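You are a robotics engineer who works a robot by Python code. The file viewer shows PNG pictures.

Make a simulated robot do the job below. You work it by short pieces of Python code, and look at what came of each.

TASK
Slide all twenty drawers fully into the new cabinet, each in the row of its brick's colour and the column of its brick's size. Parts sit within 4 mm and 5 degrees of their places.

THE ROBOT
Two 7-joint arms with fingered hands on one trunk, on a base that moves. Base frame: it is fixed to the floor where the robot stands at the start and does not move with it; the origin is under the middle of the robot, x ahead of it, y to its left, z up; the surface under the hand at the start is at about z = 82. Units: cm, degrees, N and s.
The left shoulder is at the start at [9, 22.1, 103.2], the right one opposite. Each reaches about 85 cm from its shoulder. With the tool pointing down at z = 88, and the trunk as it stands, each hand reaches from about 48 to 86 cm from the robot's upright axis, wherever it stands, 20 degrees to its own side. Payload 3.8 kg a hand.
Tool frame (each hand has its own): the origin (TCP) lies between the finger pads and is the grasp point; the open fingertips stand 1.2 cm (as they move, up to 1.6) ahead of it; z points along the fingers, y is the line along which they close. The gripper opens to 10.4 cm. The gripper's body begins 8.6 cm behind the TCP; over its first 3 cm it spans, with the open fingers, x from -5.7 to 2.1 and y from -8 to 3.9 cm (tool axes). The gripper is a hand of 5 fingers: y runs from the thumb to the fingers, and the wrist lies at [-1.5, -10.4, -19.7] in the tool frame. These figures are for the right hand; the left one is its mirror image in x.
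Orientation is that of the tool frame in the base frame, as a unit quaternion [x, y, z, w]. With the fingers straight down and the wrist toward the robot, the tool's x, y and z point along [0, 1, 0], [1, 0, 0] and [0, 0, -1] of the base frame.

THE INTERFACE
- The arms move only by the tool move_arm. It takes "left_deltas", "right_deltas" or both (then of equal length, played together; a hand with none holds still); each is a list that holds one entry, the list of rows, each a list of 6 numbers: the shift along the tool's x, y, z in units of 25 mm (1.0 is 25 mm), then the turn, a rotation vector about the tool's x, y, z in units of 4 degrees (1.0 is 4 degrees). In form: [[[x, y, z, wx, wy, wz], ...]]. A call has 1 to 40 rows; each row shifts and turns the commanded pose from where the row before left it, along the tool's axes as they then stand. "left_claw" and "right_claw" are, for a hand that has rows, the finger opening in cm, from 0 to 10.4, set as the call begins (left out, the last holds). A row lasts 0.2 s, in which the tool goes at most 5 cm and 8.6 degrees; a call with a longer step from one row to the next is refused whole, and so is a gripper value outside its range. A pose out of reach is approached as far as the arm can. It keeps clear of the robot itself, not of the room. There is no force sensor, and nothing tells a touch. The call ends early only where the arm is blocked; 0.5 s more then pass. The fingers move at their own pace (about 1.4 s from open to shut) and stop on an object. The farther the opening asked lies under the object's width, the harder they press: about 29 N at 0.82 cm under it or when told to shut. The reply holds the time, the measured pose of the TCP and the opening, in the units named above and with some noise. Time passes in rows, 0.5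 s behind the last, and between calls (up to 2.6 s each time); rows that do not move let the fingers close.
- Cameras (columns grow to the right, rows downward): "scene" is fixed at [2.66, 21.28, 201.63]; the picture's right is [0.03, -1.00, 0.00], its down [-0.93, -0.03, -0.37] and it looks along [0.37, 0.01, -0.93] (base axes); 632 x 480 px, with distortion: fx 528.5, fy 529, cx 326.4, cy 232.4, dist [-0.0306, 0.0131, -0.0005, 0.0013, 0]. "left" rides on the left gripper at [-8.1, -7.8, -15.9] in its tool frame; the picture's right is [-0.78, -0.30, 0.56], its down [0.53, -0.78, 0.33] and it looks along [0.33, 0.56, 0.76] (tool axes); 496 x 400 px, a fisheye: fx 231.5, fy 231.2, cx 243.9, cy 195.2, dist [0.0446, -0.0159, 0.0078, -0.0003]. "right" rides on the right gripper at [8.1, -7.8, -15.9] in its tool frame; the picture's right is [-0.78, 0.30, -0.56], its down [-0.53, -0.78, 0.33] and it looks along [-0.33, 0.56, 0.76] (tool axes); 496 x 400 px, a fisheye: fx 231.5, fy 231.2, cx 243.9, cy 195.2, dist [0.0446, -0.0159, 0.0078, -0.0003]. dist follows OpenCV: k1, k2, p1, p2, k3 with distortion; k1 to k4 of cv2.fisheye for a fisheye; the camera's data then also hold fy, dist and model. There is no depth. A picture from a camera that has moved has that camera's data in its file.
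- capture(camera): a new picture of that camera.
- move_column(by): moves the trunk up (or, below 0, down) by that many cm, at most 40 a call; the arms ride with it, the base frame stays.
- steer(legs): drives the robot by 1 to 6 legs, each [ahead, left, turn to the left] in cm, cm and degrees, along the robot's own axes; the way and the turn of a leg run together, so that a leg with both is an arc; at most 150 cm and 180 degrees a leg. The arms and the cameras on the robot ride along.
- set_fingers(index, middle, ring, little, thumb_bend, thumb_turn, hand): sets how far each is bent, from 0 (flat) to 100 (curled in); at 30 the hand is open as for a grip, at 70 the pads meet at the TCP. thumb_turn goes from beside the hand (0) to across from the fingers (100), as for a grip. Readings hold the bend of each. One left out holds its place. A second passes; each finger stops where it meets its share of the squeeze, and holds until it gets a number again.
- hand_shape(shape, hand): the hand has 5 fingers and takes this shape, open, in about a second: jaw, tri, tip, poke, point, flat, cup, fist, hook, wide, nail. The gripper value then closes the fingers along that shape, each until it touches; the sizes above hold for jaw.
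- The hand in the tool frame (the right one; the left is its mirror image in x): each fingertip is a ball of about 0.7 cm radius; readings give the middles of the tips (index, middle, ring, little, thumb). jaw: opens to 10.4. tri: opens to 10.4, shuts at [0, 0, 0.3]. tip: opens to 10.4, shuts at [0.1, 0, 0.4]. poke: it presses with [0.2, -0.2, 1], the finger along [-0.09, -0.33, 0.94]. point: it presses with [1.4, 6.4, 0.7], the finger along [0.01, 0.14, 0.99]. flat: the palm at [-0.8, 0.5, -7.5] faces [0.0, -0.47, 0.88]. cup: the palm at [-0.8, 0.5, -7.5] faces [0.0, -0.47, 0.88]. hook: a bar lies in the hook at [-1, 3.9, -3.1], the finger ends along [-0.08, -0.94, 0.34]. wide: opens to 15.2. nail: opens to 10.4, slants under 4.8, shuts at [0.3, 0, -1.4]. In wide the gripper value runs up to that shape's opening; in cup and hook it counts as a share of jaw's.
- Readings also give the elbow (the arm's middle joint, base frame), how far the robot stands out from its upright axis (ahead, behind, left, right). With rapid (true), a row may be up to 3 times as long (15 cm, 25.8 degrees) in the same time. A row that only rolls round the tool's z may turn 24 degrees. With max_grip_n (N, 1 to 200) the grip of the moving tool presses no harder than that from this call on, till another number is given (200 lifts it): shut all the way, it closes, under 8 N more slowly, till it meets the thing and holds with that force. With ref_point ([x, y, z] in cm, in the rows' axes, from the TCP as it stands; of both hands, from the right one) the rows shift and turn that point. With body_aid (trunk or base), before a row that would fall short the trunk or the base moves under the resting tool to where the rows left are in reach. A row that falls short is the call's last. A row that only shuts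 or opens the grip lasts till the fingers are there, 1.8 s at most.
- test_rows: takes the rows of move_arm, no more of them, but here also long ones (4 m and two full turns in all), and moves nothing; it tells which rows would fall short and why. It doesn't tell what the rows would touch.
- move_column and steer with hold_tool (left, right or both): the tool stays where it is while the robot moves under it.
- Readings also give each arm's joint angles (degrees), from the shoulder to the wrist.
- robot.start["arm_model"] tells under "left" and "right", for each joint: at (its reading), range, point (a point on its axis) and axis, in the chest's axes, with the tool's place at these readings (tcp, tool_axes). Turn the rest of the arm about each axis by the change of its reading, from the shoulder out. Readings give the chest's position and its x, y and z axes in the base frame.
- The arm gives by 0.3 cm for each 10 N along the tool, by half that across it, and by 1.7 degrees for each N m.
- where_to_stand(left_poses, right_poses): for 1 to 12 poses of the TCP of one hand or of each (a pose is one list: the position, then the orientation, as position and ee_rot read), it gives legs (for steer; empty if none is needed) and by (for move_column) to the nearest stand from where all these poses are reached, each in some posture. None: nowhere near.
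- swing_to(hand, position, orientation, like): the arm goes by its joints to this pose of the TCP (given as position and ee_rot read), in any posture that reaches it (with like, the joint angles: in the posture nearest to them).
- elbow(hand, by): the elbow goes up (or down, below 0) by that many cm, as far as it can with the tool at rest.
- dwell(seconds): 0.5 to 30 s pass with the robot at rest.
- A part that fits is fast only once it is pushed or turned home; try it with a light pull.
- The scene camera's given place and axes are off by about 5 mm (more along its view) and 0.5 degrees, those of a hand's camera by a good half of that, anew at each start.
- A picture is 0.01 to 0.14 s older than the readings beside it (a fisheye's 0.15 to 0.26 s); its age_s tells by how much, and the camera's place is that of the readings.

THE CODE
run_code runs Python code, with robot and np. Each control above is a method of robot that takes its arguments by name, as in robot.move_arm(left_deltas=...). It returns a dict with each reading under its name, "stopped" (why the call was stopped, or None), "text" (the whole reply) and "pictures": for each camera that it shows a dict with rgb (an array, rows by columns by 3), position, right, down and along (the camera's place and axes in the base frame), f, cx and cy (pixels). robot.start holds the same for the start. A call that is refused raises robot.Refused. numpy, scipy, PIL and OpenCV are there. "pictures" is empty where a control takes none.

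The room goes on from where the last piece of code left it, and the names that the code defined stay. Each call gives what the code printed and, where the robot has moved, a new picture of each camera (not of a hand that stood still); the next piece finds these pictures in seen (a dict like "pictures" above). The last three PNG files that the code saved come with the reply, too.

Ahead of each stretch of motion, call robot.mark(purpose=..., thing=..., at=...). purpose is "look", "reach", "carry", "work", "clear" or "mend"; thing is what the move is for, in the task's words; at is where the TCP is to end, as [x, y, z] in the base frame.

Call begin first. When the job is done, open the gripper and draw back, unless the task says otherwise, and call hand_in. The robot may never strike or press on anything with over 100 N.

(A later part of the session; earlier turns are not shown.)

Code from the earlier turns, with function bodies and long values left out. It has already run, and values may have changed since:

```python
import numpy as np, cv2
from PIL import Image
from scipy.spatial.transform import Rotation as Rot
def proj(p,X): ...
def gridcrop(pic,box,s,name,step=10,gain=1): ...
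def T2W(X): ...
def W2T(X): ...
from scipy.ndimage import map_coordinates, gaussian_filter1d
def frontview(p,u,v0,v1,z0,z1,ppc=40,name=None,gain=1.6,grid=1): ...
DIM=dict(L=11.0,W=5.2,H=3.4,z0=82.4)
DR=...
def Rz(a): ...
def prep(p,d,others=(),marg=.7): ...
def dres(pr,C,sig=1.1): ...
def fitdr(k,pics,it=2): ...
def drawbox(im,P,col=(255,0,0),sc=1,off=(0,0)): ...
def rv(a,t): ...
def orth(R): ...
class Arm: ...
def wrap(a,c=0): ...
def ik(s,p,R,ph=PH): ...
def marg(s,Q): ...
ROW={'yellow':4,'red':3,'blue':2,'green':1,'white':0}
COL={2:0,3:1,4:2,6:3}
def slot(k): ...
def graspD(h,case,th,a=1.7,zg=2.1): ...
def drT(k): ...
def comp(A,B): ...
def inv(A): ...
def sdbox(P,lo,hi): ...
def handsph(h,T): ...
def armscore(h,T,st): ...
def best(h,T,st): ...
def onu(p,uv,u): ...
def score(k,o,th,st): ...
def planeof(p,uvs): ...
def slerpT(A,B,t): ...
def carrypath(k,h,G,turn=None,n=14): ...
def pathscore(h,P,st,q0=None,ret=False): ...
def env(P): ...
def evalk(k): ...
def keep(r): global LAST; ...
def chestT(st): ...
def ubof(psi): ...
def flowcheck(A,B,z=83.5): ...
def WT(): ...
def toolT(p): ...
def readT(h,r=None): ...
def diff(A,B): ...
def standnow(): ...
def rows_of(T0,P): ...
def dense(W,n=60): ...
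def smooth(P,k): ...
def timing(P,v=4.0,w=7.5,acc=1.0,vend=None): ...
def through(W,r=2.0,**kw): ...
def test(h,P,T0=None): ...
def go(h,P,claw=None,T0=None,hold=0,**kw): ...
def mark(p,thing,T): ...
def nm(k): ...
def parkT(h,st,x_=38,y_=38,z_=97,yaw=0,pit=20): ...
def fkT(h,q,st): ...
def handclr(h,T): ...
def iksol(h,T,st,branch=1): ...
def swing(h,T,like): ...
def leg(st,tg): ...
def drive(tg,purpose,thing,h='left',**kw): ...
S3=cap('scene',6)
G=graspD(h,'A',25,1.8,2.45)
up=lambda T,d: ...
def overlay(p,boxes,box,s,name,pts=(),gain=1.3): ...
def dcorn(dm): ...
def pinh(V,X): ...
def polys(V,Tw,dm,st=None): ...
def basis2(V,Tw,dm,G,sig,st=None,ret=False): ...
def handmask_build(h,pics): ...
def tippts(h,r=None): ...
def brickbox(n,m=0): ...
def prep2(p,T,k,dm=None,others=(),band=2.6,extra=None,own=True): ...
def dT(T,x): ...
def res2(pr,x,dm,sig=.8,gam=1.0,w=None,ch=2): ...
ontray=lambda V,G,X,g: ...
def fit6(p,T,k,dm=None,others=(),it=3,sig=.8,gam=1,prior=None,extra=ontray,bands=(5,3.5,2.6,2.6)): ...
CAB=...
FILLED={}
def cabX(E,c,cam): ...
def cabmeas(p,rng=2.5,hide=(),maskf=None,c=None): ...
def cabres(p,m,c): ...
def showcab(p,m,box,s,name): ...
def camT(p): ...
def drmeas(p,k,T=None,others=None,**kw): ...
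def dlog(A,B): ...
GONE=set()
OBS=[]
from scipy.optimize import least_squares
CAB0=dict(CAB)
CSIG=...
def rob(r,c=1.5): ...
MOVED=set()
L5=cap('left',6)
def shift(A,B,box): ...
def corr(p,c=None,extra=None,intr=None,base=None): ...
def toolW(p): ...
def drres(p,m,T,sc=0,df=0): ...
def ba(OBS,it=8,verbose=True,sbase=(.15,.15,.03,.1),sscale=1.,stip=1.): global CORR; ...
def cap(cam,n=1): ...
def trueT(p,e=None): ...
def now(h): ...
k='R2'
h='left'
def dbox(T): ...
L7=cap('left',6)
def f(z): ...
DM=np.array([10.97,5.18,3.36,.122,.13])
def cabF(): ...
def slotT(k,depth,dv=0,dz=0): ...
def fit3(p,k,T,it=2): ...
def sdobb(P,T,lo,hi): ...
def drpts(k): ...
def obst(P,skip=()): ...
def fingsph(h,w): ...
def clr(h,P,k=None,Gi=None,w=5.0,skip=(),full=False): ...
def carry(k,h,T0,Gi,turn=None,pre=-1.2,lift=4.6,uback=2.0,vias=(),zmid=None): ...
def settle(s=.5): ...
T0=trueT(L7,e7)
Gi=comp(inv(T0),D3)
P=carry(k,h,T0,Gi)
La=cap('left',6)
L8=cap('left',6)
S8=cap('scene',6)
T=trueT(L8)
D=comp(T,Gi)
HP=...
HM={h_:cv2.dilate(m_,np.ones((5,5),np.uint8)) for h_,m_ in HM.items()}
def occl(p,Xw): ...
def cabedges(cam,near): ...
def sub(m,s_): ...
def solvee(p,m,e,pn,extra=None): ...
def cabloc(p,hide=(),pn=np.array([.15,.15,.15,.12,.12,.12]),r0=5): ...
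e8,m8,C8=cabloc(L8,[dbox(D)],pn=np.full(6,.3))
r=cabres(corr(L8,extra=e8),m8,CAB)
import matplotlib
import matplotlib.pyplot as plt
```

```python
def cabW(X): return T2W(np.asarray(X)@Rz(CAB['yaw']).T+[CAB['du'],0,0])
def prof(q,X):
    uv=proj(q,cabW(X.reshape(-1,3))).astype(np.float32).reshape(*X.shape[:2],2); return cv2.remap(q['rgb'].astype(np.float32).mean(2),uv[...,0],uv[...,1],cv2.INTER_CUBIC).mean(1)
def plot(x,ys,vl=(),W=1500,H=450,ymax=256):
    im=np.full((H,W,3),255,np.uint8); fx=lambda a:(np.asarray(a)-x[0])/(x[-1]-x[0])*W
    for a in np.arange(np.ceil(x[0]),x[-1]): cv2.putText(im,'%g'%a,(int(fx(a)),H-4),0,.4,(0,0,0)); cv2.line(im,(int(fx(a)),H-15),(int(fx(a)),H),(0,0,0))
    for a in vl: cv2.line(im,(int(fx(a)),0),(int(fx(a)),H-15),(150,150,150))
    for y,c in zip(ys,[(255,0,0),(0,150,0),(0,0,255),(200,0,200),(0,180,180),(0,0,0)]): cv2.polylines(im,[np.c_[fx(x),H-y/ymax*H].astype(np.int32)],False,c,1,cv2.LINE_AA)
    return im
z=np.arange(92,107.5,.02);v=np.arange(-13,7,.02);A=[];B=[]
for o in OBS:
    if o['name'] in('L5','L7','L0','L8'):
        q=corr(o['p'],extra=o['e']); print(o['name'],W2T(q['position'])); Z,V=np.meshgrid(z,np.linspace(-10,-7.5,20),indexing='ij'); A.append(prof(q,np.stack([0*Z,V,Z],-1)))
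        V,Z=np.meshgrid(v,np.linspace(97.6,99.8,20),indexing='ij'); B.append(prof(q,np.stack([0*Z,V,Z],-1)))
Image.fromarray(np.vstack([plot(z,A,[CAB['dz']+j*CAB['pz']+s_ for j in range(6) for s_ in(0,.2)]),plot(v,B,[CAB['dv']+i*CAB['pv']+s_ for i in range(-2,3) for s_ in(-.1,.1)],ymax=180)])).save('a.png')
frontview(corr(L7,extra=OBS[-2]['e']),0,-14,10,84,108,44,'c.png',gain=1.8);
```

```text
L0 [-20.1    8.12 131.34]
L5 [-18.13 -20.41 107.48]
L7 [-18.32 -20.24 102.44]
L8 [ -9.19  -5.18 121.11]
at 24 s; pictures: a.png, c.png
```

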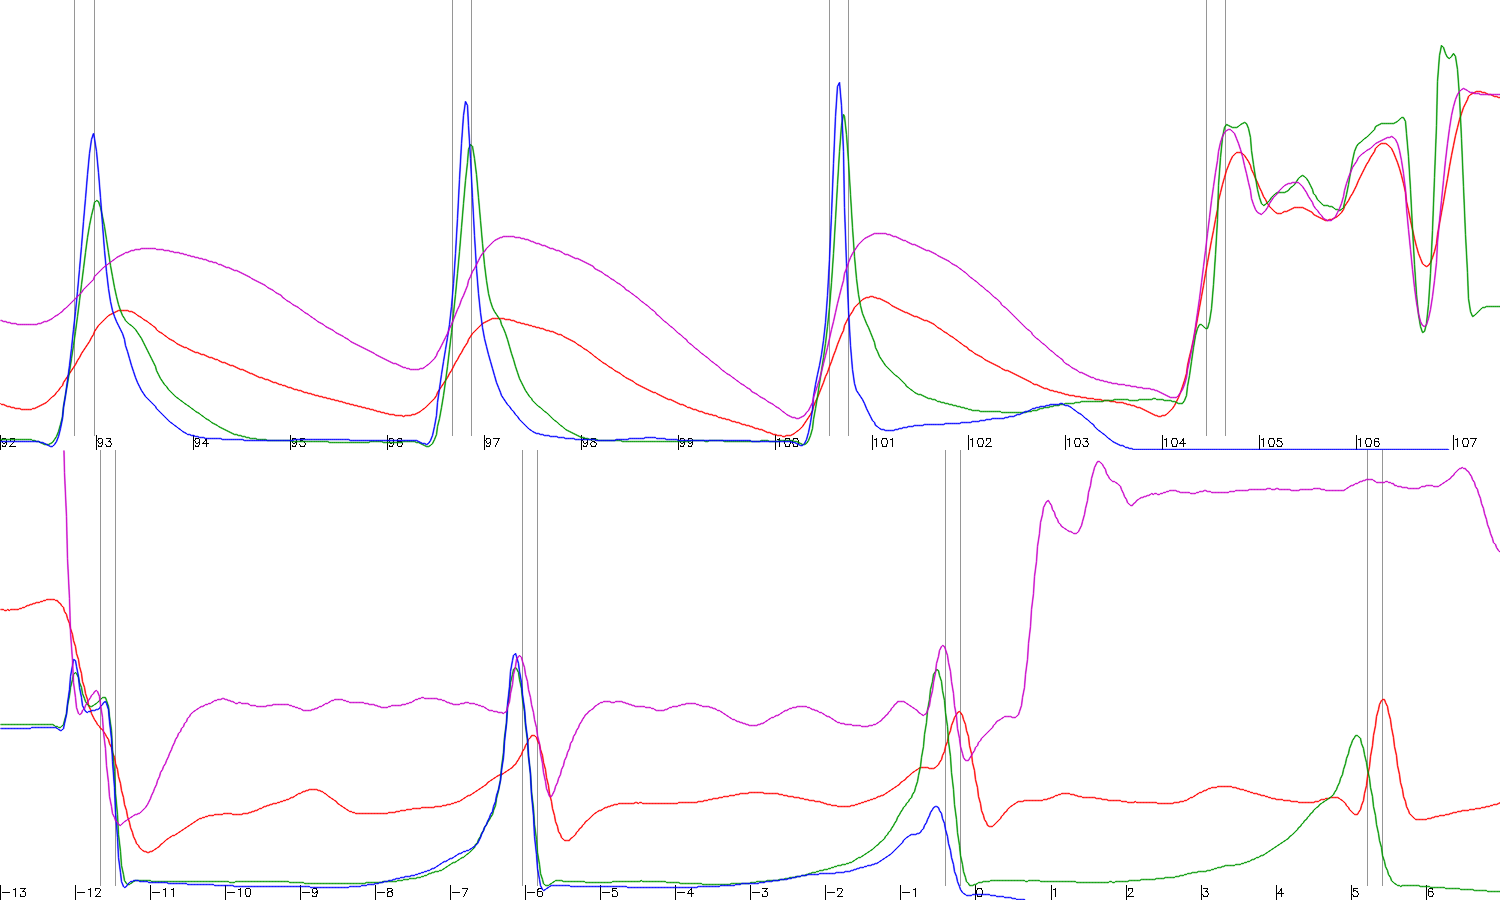

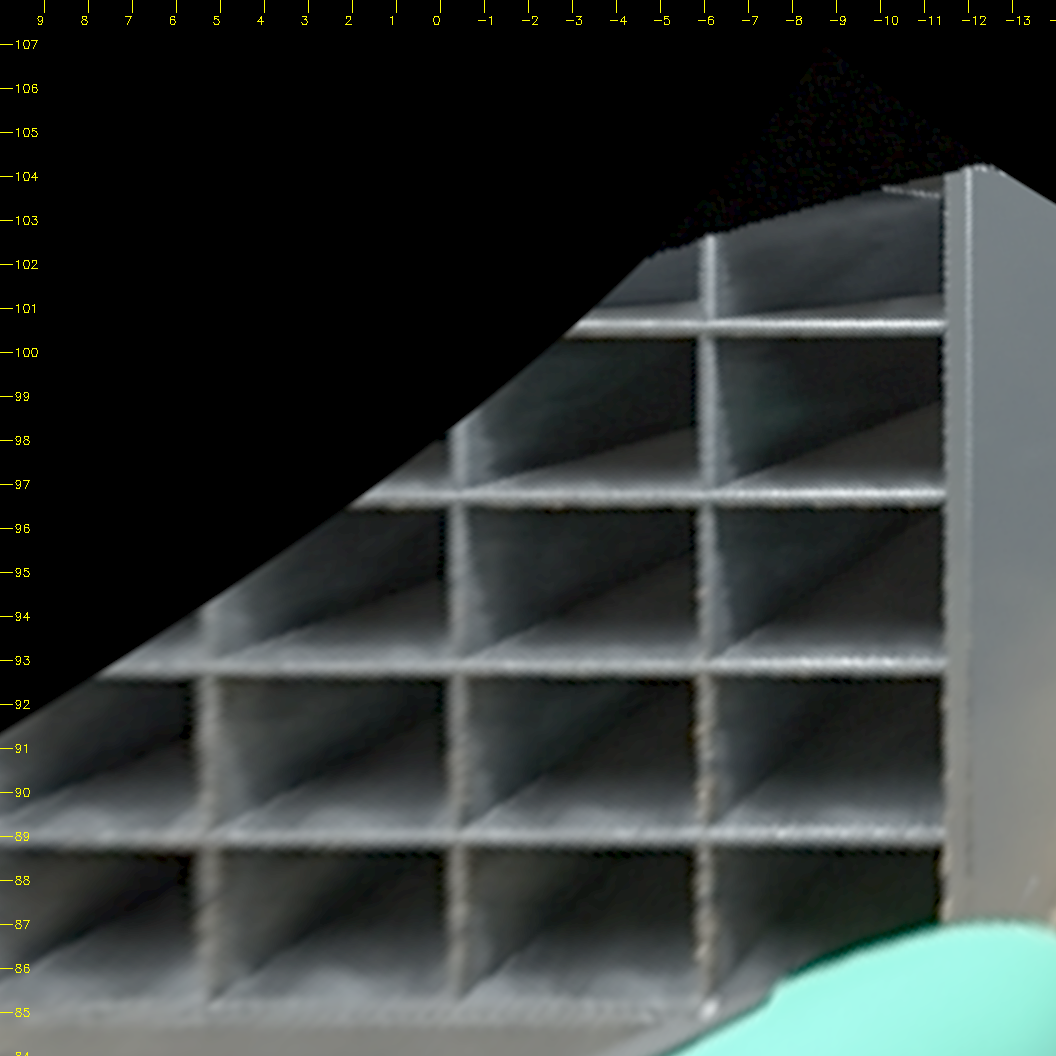

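```python
CAB0['r']=CAB['r']=0.0; CSIG['r']=.002; CAB0['pz']=3.85; CSIG['pz']=.012
ba(OBS,it=10)
HOPEN=3.55
def slotT(k,depth,dv=0,dz=0):
    i,j=COL[DR[k][4]],ROW[DR[k][3]]
    return comp(cabF(),(np.array([depth-DM[0],CAB['dv']+(1.5-i)*CAB['pv']+dv,CAB['dz']+(j+1)*CAB['pz']-.12-HOPEN/2-DM[2]/2+dz]),np.eye(3)))
def dredges(c):
    """c: camera in the drawer frame -> points, tangents, bright side, kind (0 ridge, 1 step), id"""
    L,W,H,t,tf=DM; out=[]; X,Y,Z=np.eye(3)
    sl=np.arange(.7,L-.4,.55); sw=np.arange(-2.1,2.2,.42)
    for sg in (1,-1):
        far=sg*c[1]<W/2
        for a in sl:
            if far: out+=[([a,sg*(W-t)/2,H],X,Y,0,0+(sg<0)*5),([a,sg*(W/2-t),tf],X,-Y*sg,1,1+(sg<0)*5)]
            else: out+=[([a,sg*(W/2-t/2),H],X,-Y*sg,1,2+(sg<0)*5),([a,sg*W/2,0],X,Z,1,3+(sg<0)*5)]
    for b in sw:
        if c[0]<L: out+=[([L-t/2,b,H],Y,X,0,10),([L-t,b,tf],Y,-X,1,11)]
        if c[0]>0: out+=[([t/2,b,H],Y,X,0,12),([t,b,tf],Y,X,1,13)]
        else: out+=[([t/2,b,H],Y,X,1,14)]
    P,TG,IN,K,ID=[np.array(a,float) for a in zip(*out)]
    low=(P[:,2]<.5)&~np.isin(ID,(3,8)); s_=(H-P[:,2])/(c[2]-P[:,2]); Q=P+(c-P)*s_[:,None]
    ok=~low|((Q[:,0]>t+.25)&(Q[:,0]<L-t-.25)&(np.abs(Q[:,1])<W/2-t-.25))
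    nr=np.isin(ID,(2,7,14)); Q=c+(P-c)*((c[2]-tf)/(c[2]-P[:,2]))[:,None]; ok&=~nr|((Q[:,0]>.3)&(Q[:,0]<L-.3)&(np.abs(Q[:,1])<W/2-.3))
    return P[ok],TG[ok],IN[ok],K[ok],ID[ok].astype(int)
def dremeas(q,D,rng=2.,maskf=None):
    Dw=comp(WT(),D); c=Dw[1].T@(q['position']-Dw[0]); P,TG,IN,K,ID=dredges(c); w=lambda X:X@Dw[1].T+Dw[0]
    uv=proj(q,w(P)); tg=proj(q,w(P+TG*.1))-uv; ln=np.linalg.norm(tg,axis=1,keepdims=True); tg/=ln; n=np.c_[-tg[:,1],tg[:,0]]; n*=np.sign(np.sum(n*(proj(q,w(P+IN*.1))-uv),1))[:,None]
    ok=~occl(q,w(P)); PT=W2T(w(P)); cam=W2T(q['position'])
    s_=(CAB['du']-.15-cam[0])/(PT[:,0]-cam[0]); ok&=~((PT[:,0]>CAB['du']-.15)&(np.abs(PT[:,1])<13)&(GONEIN))
    if maskf: ok&=maskf(uv,PT)
    ss=np.arange(-rng-1,rng+1.01,.125); im=q['rgb'][...,2].astype(np.float32); out=[]
    for a in np.where(ok)[0]:
        Q=(uv[a]+ss[:,None,None]*n[a]+(np.linspace(-1,1,7)*ln[a,0]*2.5)[None,:,None]*tg[a]).astype(np.float32)
        pf=cv2.remap(im,Q[...,0],Q[...,1],cv2.INTER_CUBIC).mean(1); g=gaussian_filter1d(pf,3,order=1)*8 if K[a] else -gaussian_filter1d(pf,4,order=2)*64
        gi=g[8:-8]; b=gi.argmax()
        if b in (0,len(gi)-1) or gi[b]<9: continue
        d=.5*(gi[b-1]-gi[b+1])/(gi[b-1]-2*gi[b]+gi[b+1]); out.append([a,*(uv[a]+n[a]*(ss[8+b]+d*.125)),*n[a]])
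    out=np.array(out).reshape(-1,5); i=out[:,0].astype(int); return dict(P=P[i],ID=ID[i],uv=out[:,1:3],n=out[:,3:5])
GONEIN=True
def dreres(q,m,D):
    Dw=comp(WT(),D); return np.sum((proj(q,m['P']@Dw[1].T+Dw[0])-m['uv'])*m['n'],1)
def byid(m,r): return {int(i):(int((m['ID']==i).sum()),round(float(np.median(r[m['ID']==i])),2)) for i in np.unique(m['ID'])}
def dG(Gi,x):
    """move the drawer about the grip point"""
    c=inv(Gi)[0]; R=Gi[1]@Rot.from_rotvec(np.radians(x[3:])).as_matrix(); return Gi[0]+Gi[1]@(c+x[:3])-R@c,R
def flatref(p,e,k,D):
    q=corr(p,extra=e); D=(np.r_[D[0][:2],DIM['z0']],Rz(np.degrees(np.arctan2(D[1][1,0],D[1][0,0]))))
    for rng in (4,2,1.2):
        m=dremeas(q,D,rng); so=least_squares(lambda x:dreres(q,m,dT(D,[x[0],x[1],0,0,0,x[2]])),np.zeros(3),loss='soft_l1',f_scale=.3); D=dT(D,[*so.x[:2],0,0,0,so.x[2]])
    return comp(inv(trueT(p,e)),D),{i:v[1] for i,v in byid(m,dreres(q,m,D)).items() if v[0]>1}
def inhand(p,e,Gi,bias,pr=np.array([.06,.1,.06,.8,1,1]),r0=3):
    q=corr(p,extra=e);T=trueT(p,e);x=np.zeros(6)
    for rng in (r0,1.5,1.1):
        m=dremeas(q,comp(T,dG(Gi,x)),rng); m=sub(m,np.isin(m['ID'],list(bias))); b=np.array([bias[i] for i in m['ID']]); w=np.where(np.isin(m['ID'],(3,8)),.4,1)
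        so=least_squares(lambda x:np.r_[rob((dreres(q,m,comp(T,dG(Gi,x)))-b)/.25)*.5*w,x/pr],x,x_scale=pr); x=so.x
    return dG(Gi,x),x,byid(m,dreres(q,m,comp(T,dG(Gi,x)))-b),m
def offs(k,D):
    """back end and front end offsets from the slot's axis (u,v,z) and roll, pitch, yaw"""
    E=comp(inv(slotT(k,DM[0])),D); c=np.array([0,0,DM[2]/2]); b=E[0]+E[1]@(c+[DM[0],0,0])-c; f=E[0]+E[1]@c-c
    return b,f,np.degrees(Rot.from_matrix(E[1]).as_rotvec())
e7=OBS[-2]['e']; Gi,bias=flatref(L7,e7,k,comp(trueT(L7,e7),Gi)); print(bias,diff(inv(G),Gi))
e8,m8,C8=cabloc(L8,[dbox(D)]); print(e8)
Gi2,x_,info,m=inhand(L8,e8,Gi,bias); print(x_,info)
print('ref  ',*offs(k,comp(trueT(L8,e8),Gi)));D=comp(trueT(L8,e8),Gi2); print('now  ',*offs(k,D))
qs=corr(S8); ms=dremeas(qs,D,2,maskf=lambda uv,PT:PT[:,0]>-6.5); print(byid(ms,dreres(qs,ms,D)))
v=np.arange(-8,12,.02);V,Z=np.meshgrid(v,np.linspace(90,104,80),indexing='ij'); y1=prof(corr(S3),np.stack([0*Z,V,Z],-1))
V,U=np.meshgrid(v,np.linspace(-5,-2.5,20),indexing='ij'); y2=prof(qs,np.stack([U,V,0*V+104.2],-1))
b=offs(k,D)[0]; vs=CAB['dv']+.5*CAB['pv']+b[1]
Image.fromarray(plot(v,[y1*2,y2],[CAB['dv']+i*CAB['pv'] for i in range(-2,3)]+[vs-2.53,vs+2.53])).save('a.png')
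```

```text
cost 752.0 scale -0.17 z0 82.41 base {1: array([-0.01, -0.03,  0.02, -0.07])}
scene [0.55 0.31 0.13 0.36 0.16 0.13] [0.08 0.09 0.1  0.19 0.17 0.15]
left [-0.14 -0.16 -0.1   0.23  0.2  -0.13] [0.05 0.05 0.08 0.03 0.04 0.08]
right [-0.01  0.14  0.17 -0.05 -0.02  0.27] [0.11 0.11 0.12 0.13 0.12 0.11]
du=-0.060(0.08) dv=-0.310(0.06) dz=85.112(0.10) yaw=0.133(0.11) pv=5.612(0.01) pz=3.876(0.01) tv=0.144(0.03) r=-0.000(0.00) labT=106.636(0.09) labB=104.561(0.09) labL=11.132(0.06) labR=-11.606(0.06) top=106.910(0.09) left=13.533(0.07) right=-12.020(0.07) back=11.489(0.03) sqL=13.128(0.06) sqR=11.475(0.06) sqH=1.401(0.02) sqZ=1.936(0.05) squ=-0.043(0.02) labu=-0.047(0.01)
S3 [-0. -0.  0.  0. -0. -0.] rms 0.56 dr 1.18 
S0 [ 0.  0. -0. -0.  0.  0.] rms 1.1 dr 1.1 
L0 [ 0.02 -0.   -0.01 -0.02 -0.01  0.01] rms 0.55 dr 1.39 
L2 [ 0.04 -0.03  0.    0.03  0.03  0.03] rms 0.56 dr 1.36 
L3 [ 0.06  0.08  0.01 -0.08  0.09  0.09] rms 0.75 dr 1.15 
L5 [-0.02 -0.03  0.08  0.1  -0.05 -0.03] rms 0.81 dr 1.24 [-0.28 -1.1  -0.28  0.19 -0.52 -0.04]
R0 [ 0.    0.01 -0.01  0.   -0.01 -0.02] rms 0.6 dr 1.01 
R2 [-0.   -0.    0.01 -0.    0.01  0.03] rms 0.87 dr 1.53 
L7 [-0.11 -0.05 -0.05  0.01  0.03 -0.08] rms 0.64 dr 0.89 [-1.09 -0.33  0.13  0.17 -0.99 -1.57]
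L8 [ 0.03 -0.   -0.03  0.06 -0.01 -0.04] rms 0.45 dr  
{0: 0.13, 1: 0.68, 7: 0.92, 8: 0.06, 10: 0.27, 11: 0.6} [ 0.05 -0.2  -0.19  0.05 -0.07 -0.13]
[ 0.1   0.   -0.08  0.06 -0.04 -0.05]
[0.01 0.06 0.01 0.37 1.2  0.48] {0: (12, 0.04), 1: (18, 0.05), 7: (10, -0.0), 8: (13, 0.11), 10: (11, -0.01), 11: (8, -0.06)}
ref   [-0.88  0.04  0.06] [-11.85   0.23   0.14] [-0.3   0.43 -1.01]
now   [-0.88  0.18 -0.12] [-11.84   0.28   0.19] [ 0.08  1.63 -0.53]
{3: (9, 0.28), 5: (7, -0.28), 10: (11, 0.08), 11: (11, 0.32)}
at 24 s; pictures: a.png
```

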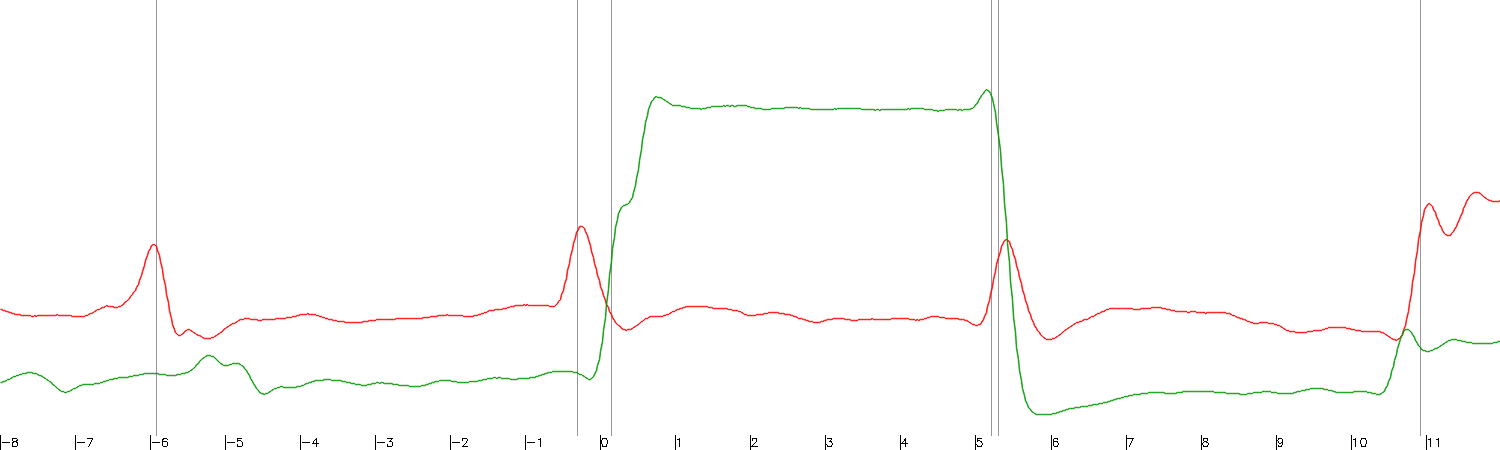

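```python
print('earlier picture',inhand(La,e8,Gi,bias)[1])
T0=trueT(L8,e8); W=[T0,comp(slotT(k,-.45,dv=.03),inv(Gi2)),comp(slotT(k,.8,dv=.03),inv(Gi2))]
P=[W[1],slerpT(W[1],W[2],.25),slerpT(W[1],W[2],.6),W[2]]
r_=go(h,P,T0=T0); settle(); L9=cap('left',6); S9=cap('scene',4)
D=comp(trueT(L9,e8),Gi2); e9,m9,_=cabloc(L9,[dbox(D)]); print(e9)
Gi3,x_,info,m=inhand(L9,e9,Gi,bias); print(x_,info); D=comp(trueT(L9,e9),Gi3); print('now  ',*offs(k,D))
gridcrop(L9,(280,130,400,270),8,'a.png',gain=1.3);gridcrop(S9,(255,150,335,215),12,'b.png',gain=1.3);
```

```text
earlier picture [0.01 0.07 0.01 0.19 1.21 0.47]
left t=24.8 rows=4 err [ 0.    0.06  0.04  0.3  -0.06  0.08] w 4.58 q [ 11  24  25 107  -7 -88  72]
[ 0.17  0.06 -0.21  0.16 -0.12 -0.04]
[-0.    0.06 -0.01  0.32  0.46 -0.02] {0: (11, 0.1), 1: (16, 0.02), 7: (12, -0.03), 8: (12, 0.14)}
now   [ 0.92 -0.    0.17] [-10.05   0.1    0.05] [ 0.13 -0.59 -0.55]
at 25 s; pictures: scene, left, a.png, b.png
```

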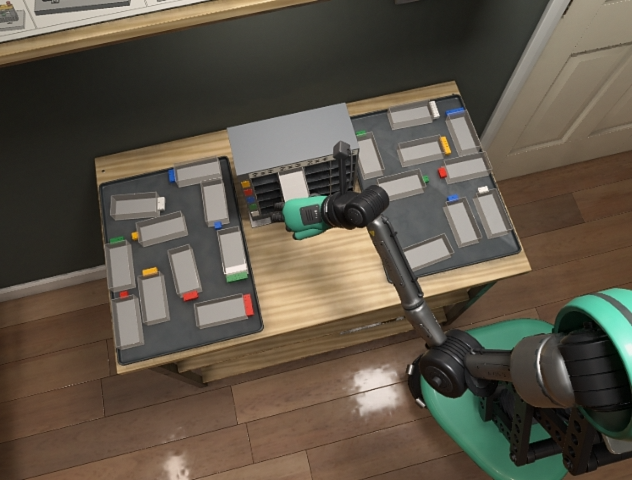

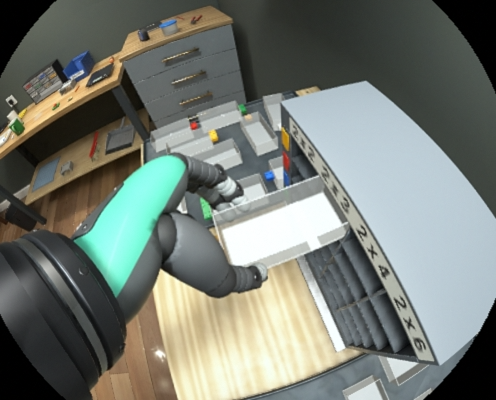

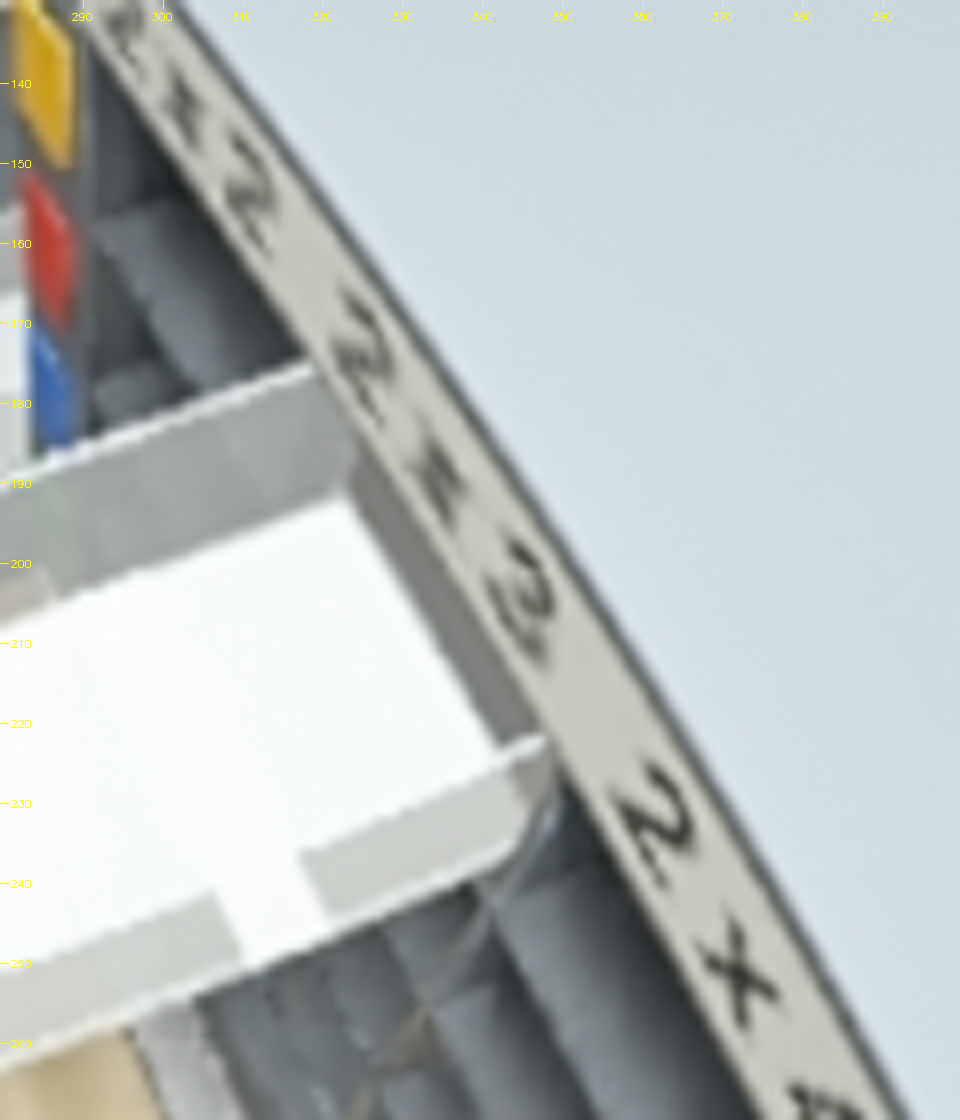

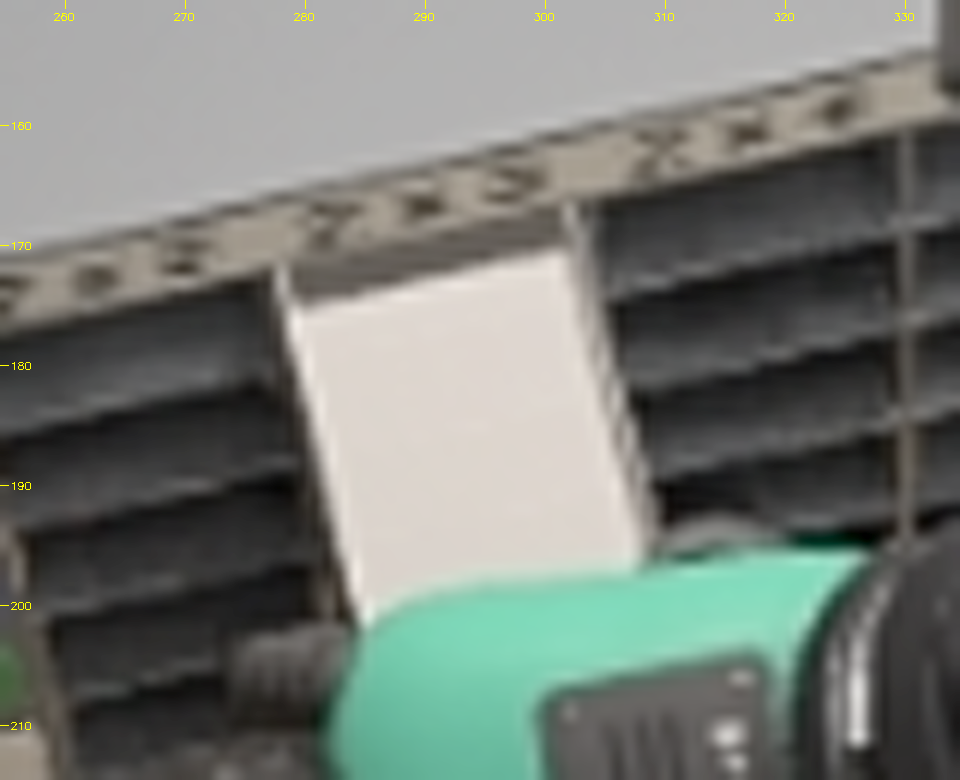

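```python
T0=trueT(L9,e9); Gm=slerpT(Gi2,Gi3,.5); T1=comp(slotT(k,6.7,dv=.03),inv(Gm)); P=through([T0,T1],v=2); print(diff(T0,T1),clr(h,P,k))
r_=go(h,P,T0=T0); L10=cap('left',4)
def bb(n,z0,z1,d=1.6): w=.4*n; return np.array([[-d,-w,z0],[0,-w,z0],[0,w,z0],[-d,w,z0],[-d,-w,z1],[0,-w,z1],[0,w,z1],[-d,w,z1]])
def crop_around(p,e,C,s=12,r=22):
    q=corr(p,extra=e); c=proj(q,T2W(C.mean(0)))[0].astype(int); box=(max(c[0]-r,0),max(c[1]-r,0),c[0]+r,c[1]+r); im=gridcrop(p,box,s,None,step=20); drawbox(im,proj(q,T2W(C)),sc=s,off=box[:2]); return cv2.resize(im,(2*r*s,2*r*s))
ims=[]
for p,e,k_ in ((L7,e7,'R8'),(L7,e7,'R9'),(L7,e7,'R1'),(L5,OBS[5]['e'],'R8'),(L5,OBS[5]['e'],'R3'),(L7,e7,'R6')):
    T=drT(k_); ims.append(crop_around(p,e,bb(DR[k_][4],1.2,2.16)@T[1].T+T[0],10,22))
Image.fromarray(np.vstack([np.hstack(ims[:3]),np.hstack(ims[3:])])).save('a.png')
```

```text
[ 5.78 -0.04 -0.08 -0.15  0.22  0.3 ] [2.76 0.92 9.  ]
left t=26.9 rows=6 err [ 0.11  0.   -0.08  0.18 -0.34  0.3 ] w 4.58 q [ 22  24  18  94 -11 -86  75]
at 27 s; pictures: scene, left, a.png
```

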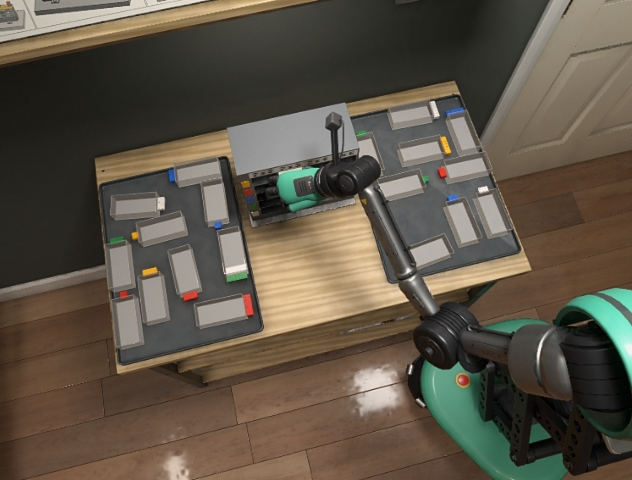

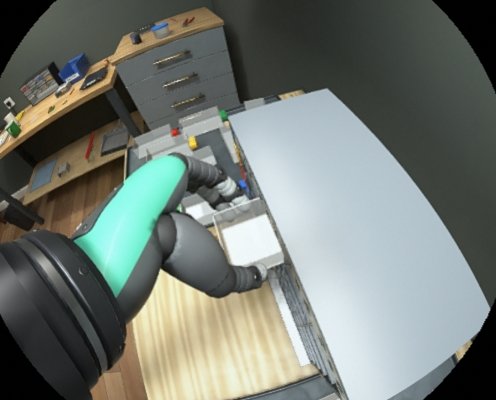

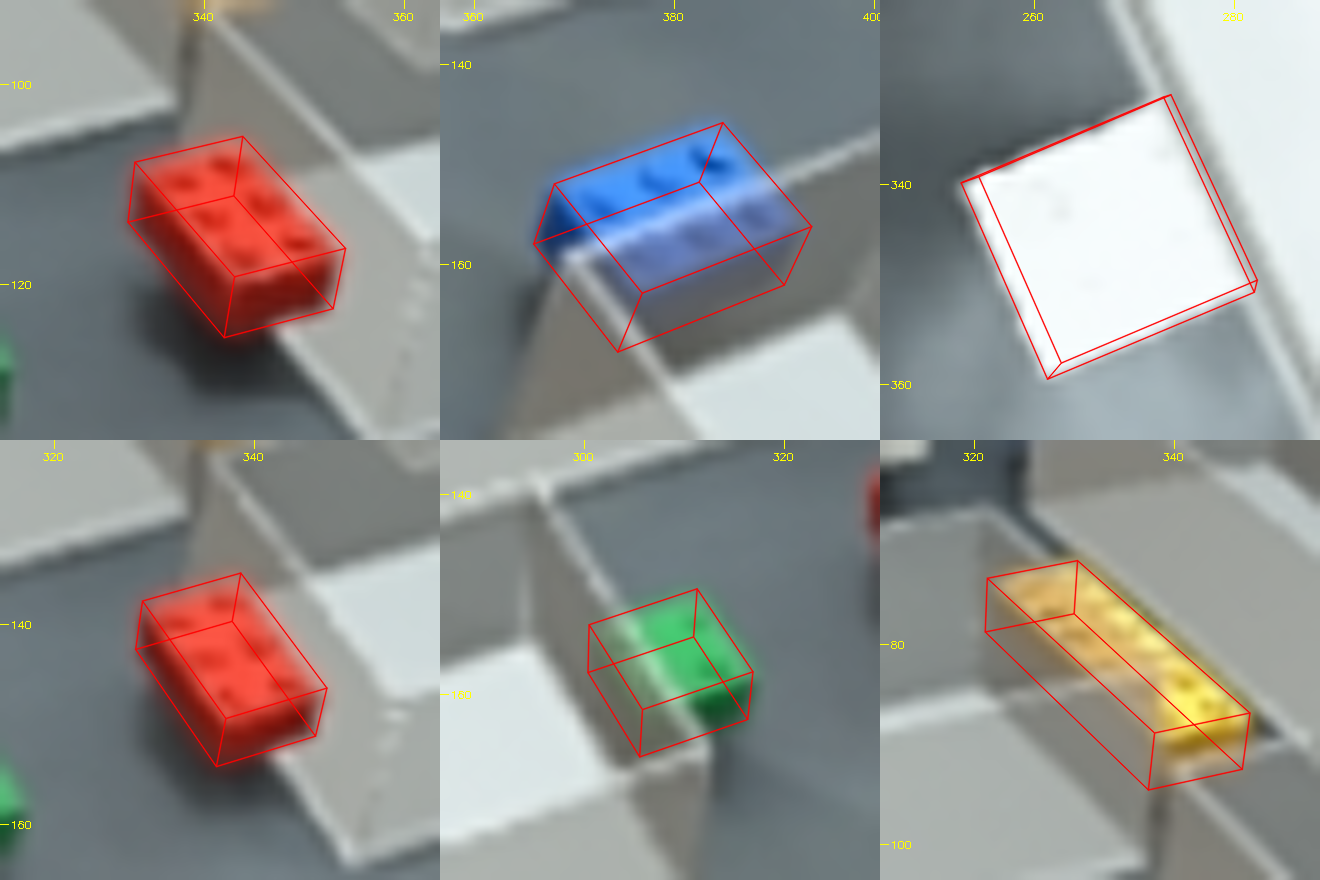

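```python
def pushpath(k,h,T0,depth,case='A',th=None,over=.05,w=6.2):
    tp=tippts(h); fi=0 if case=='A' else 1; tip=tp[fi]
    S=slotT(k,DM[0]); R0=T0[1]; R1=R0 if th is None else S[1]@graspD(h,case,th)[1]
    at=lambda a,y,z,R:(S[0]+S[1]@[a,y,z]-R@tip,R)
    c=S[1].T@(T0[0]+R0@tip-S[0]); af=depth-DM[0]; zb=1.68-(HOPEN-DM[2])/2
    W=[T0,at(af-2.9,c[1],c[2]*.6+zb*.4,slerpT((c,R0),(c,R1),.8)[1]),at(af-3.1,0,zb,R1),at(af-2.3,0,zb,R1),at(-2.3+over,0,zb,R1)]
    return through(W,r=.7,v=2.2,vend=.22)
def selfclr(k,h,P,depth,w=6.2):
    D=slotT(k,depth); S=fingsph(h,w); out=[]
    for T in dense(P,3):
        X=S[:,:3]@T[1].T+T[0]; out.append((np.minimum(sdobb(X,D,[0,-2.6,0],[11,2.6,3.4]),sdobb(X,D,[-1.6,-.4*DR[k][4],1.2],[0,.4*DR[k][4],2.3]))-S[:,3]).min())
    return np.array(out)
mark('clear',nm(k),now(h))
r_=keep(robot.move_arm(left_deltas=[[[0]*6]],left_claw=6.2)); print(r_['time_s'],r_['left_width'],r_['left_fingertips'])
L11=cap('left',4); D=slotT(k,6.7); e11,m11,C=cabloc(L11,[dbox(D)]); print(e11,np.sqrt(np.diag(C)),len(m11['E']))
T0=trueT(L11,e11); print(diff(trueT(L11,e9),T0),*offs(k,comp(T0,Gm)))
P=pushpath(k,h,T0,6.8); print(len(P),test(h,P,T0),clr(h,P,k,w=6.2),selfclr(k,h,[T0]+P,6.8))
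overlay(L11,[dbox(D)],(190,150,330,300),7,'a.png')
```

```text
28.5 6.17 [[-0.94, 3.8, 0.36], [0.83, 3.73, 0.35], [2.48, -0.71, -5.61], [3.61, -0.87, -6.3], [0.01, -3.93, 0.27]]
[ 0.06 -0.24 -0.08 -0.14  0.12 -0.29] [0.09 0.08 0.05 0.03 0.05 0.04] 98
[-0.25 -0.24  0.13 -0.01 -0.33 -0.07] [ 6.66 -0.2   0.18] [-4.31 -0.22  0.08] [ 0.04 -0.51  0.12]
10 every row is in reach [3.51 1.62 9.  ] [ 0.39  0.39  0.39  0.39  0.39  0.39  0.39  0.39  0.53  0.93  1.33  1.66  1.8   1.35  1.    0.85  0.59  0.36  0.12 -0.45 -1.01 -1.05 -1.04 -0.82 -1.24 -1.52
 -1.81 -2.09 -2.23 -2.25 -2.25]
at 28 s; pictures: scene, left, a.png
```

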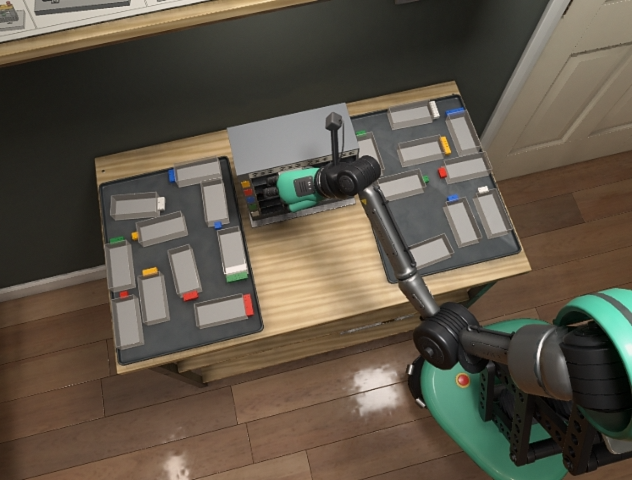

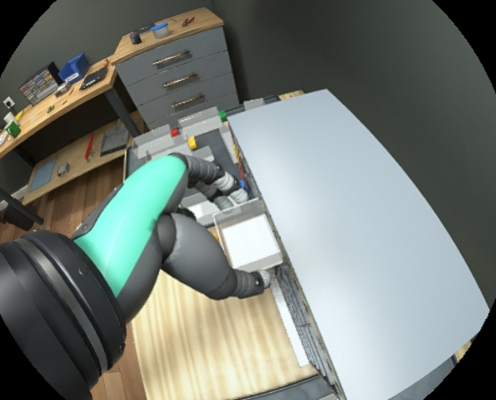

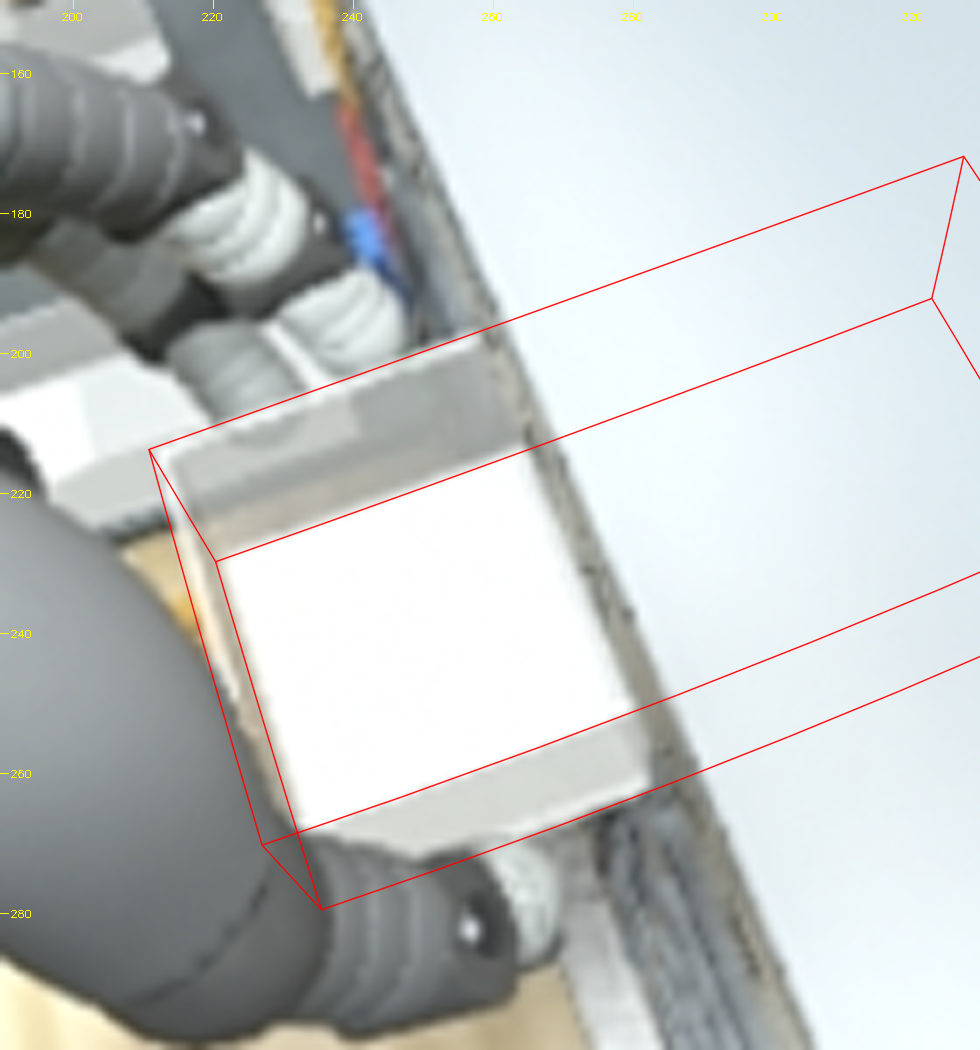

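```python
em=(e8+e9+e11)/3; T0=trueT(L11,em); P=pushpath(k,h,T0,6.8,over=0.0)
mark('work',nm(k),P[-1]); r_=go(h,P,T0=T0); settle(); L12=cap('left',4); S12=cap('scene',4); print(LAST['left_fingertips'])
D=slotT(k,DM[0]); e12,m12,C=cabloc(L12,[dbox(D)]); print(e12,diff(trueT(L12,em),trueT(L12,e12)))
T=trueT(L12,e12); print('tip',T[0]+T[1]@L12['tips'][0])
im=crop_around(L12,e12,bb(3,1.2,2.16)@D[1].T+D[0],12,40); Image.fromarray(im).save('a.png'); gridcrop(S12,(230,110,380,240),7,'b.png')
print('cabinet shift in scene px',shift(S3,S12,(220,100,330,140)))
```

```text
left t=30.9 rows=10 err [-0.12 -0.01  0.    0.16 -0.    0.18] w 6.19 q [ 18  22  16 101 -13 -89  78]
[[-0.94, 3.8, 0.36], [0.83, 3.73, 0.35], [2.48, -0.71, -5.61], [3.71, -0.82, -6.25], [0.01, -3.93, 0.27]]
[-0.22 -0.42  0.29  0.01  0.04  0.18] [ 0.16  0.19 -0.26  0.17 -0.61  0.1 ]
tip [ -2.33   2.55 102.36]
cabinet shift in scene px [0.02 0.  ]
at 31 s; pictures: scene, left, a.png, b.png
```

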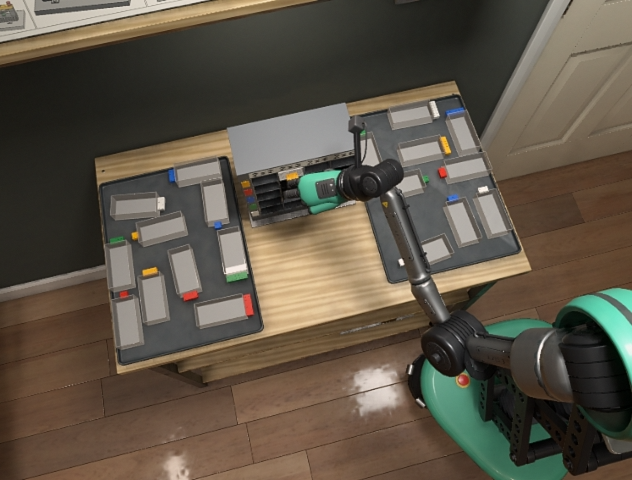

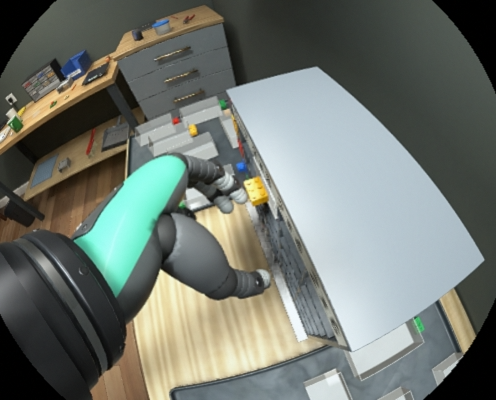

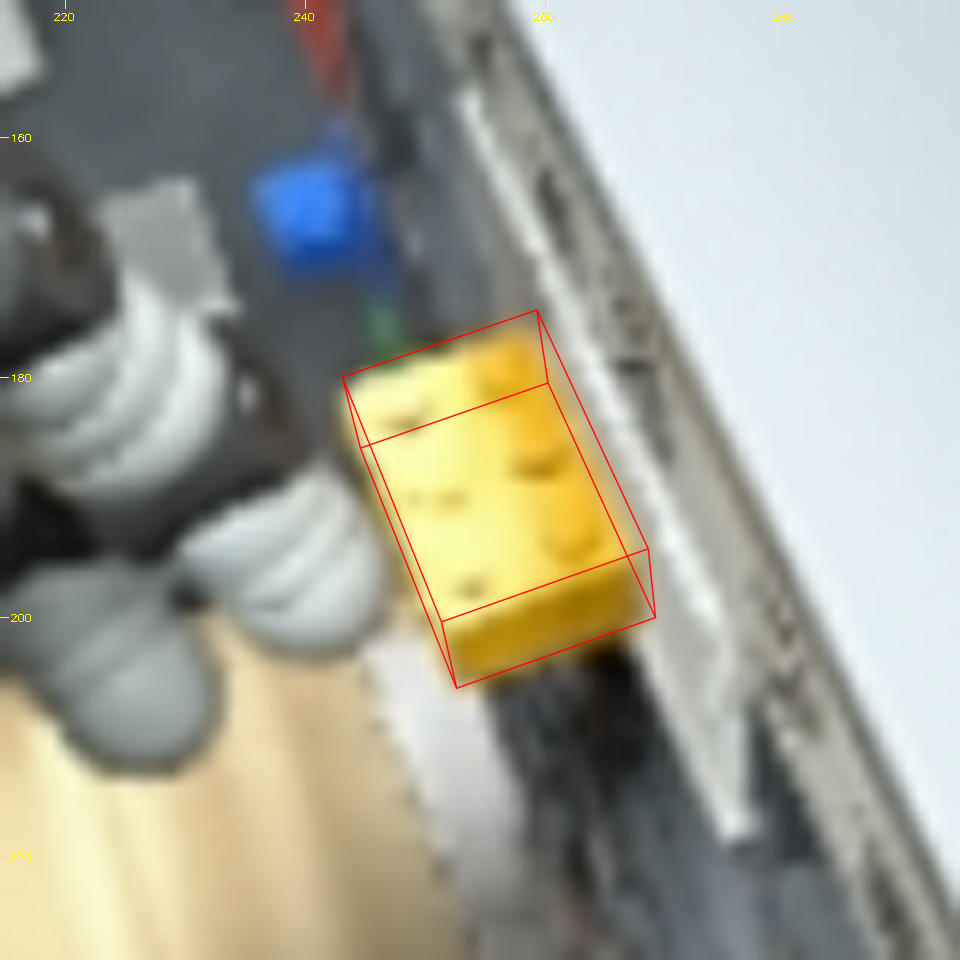

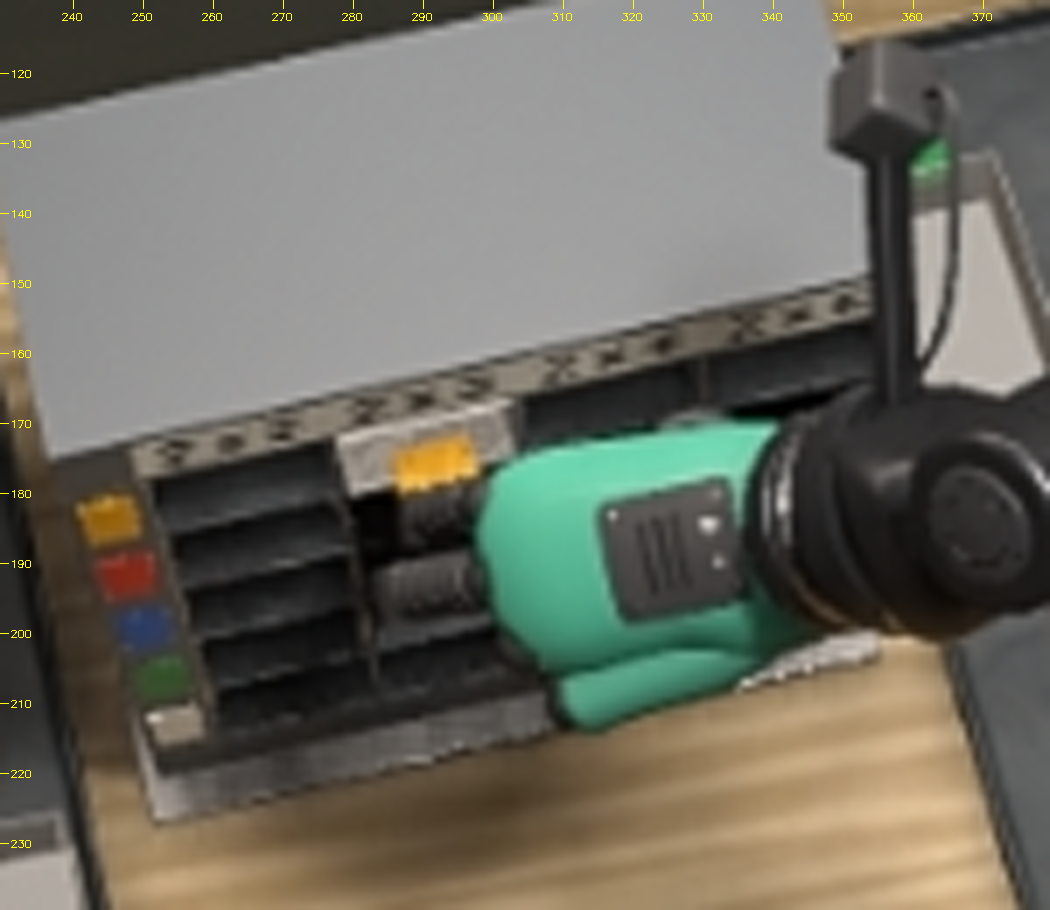

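```python
T0=now(h); r_=go(h,[(T0[0]+[.3,0,0],T0[1])],T0=T0); settle(); L13=cap('left',4); S13=cap('scene',4); print(LAST['left_fingertips'],diff(trueT(L12),trueT(L13)))
e13,m13,C=cabloc(L13,[dbox(D)]); print(e13)
Image.fromarray(np.hstack([crop_around(L12,e12,bb(3,1.2,2.16)@D[1].T+D[0],10,36),crop_around(L13,e12,bb(3,1.2,2.16)@D[1].T+D[0],10,36)])).save('a.png')
print('cabinet shift in scene px',shift(S3,S13,(220,100,330,140)),'hand cam: top',shift(L12,L13,(215,60,330,110)),'brick',shift(L12,L13,(246,176,268,207)))
```

```text
left t=32.0 rows=1 err [-0.01  0.06 -0.07 -0.06 -0.01  0.01] w 6.2 q [ 18  22  16 100 -13 -89  78]
[[-0.94, 3.8, 0.36], [0.83, 3.73, 0.35], [2.48, -0.71, -5.61], [3.71, -0.82, -6.25], [0.01, -3.93, 0.27]] [ 0.3   0.06 -0.07 -0.05 -0.03  0.03]
[-0.15 -0.32  0.24 -0.01  0.1   0.08]
cabinet shift in scene px [0.01 0.  ] hand cam: top [-1.42 -0.16] brick [-1.5  -0.15]
at 33 s; pictures: scene, a.png
```

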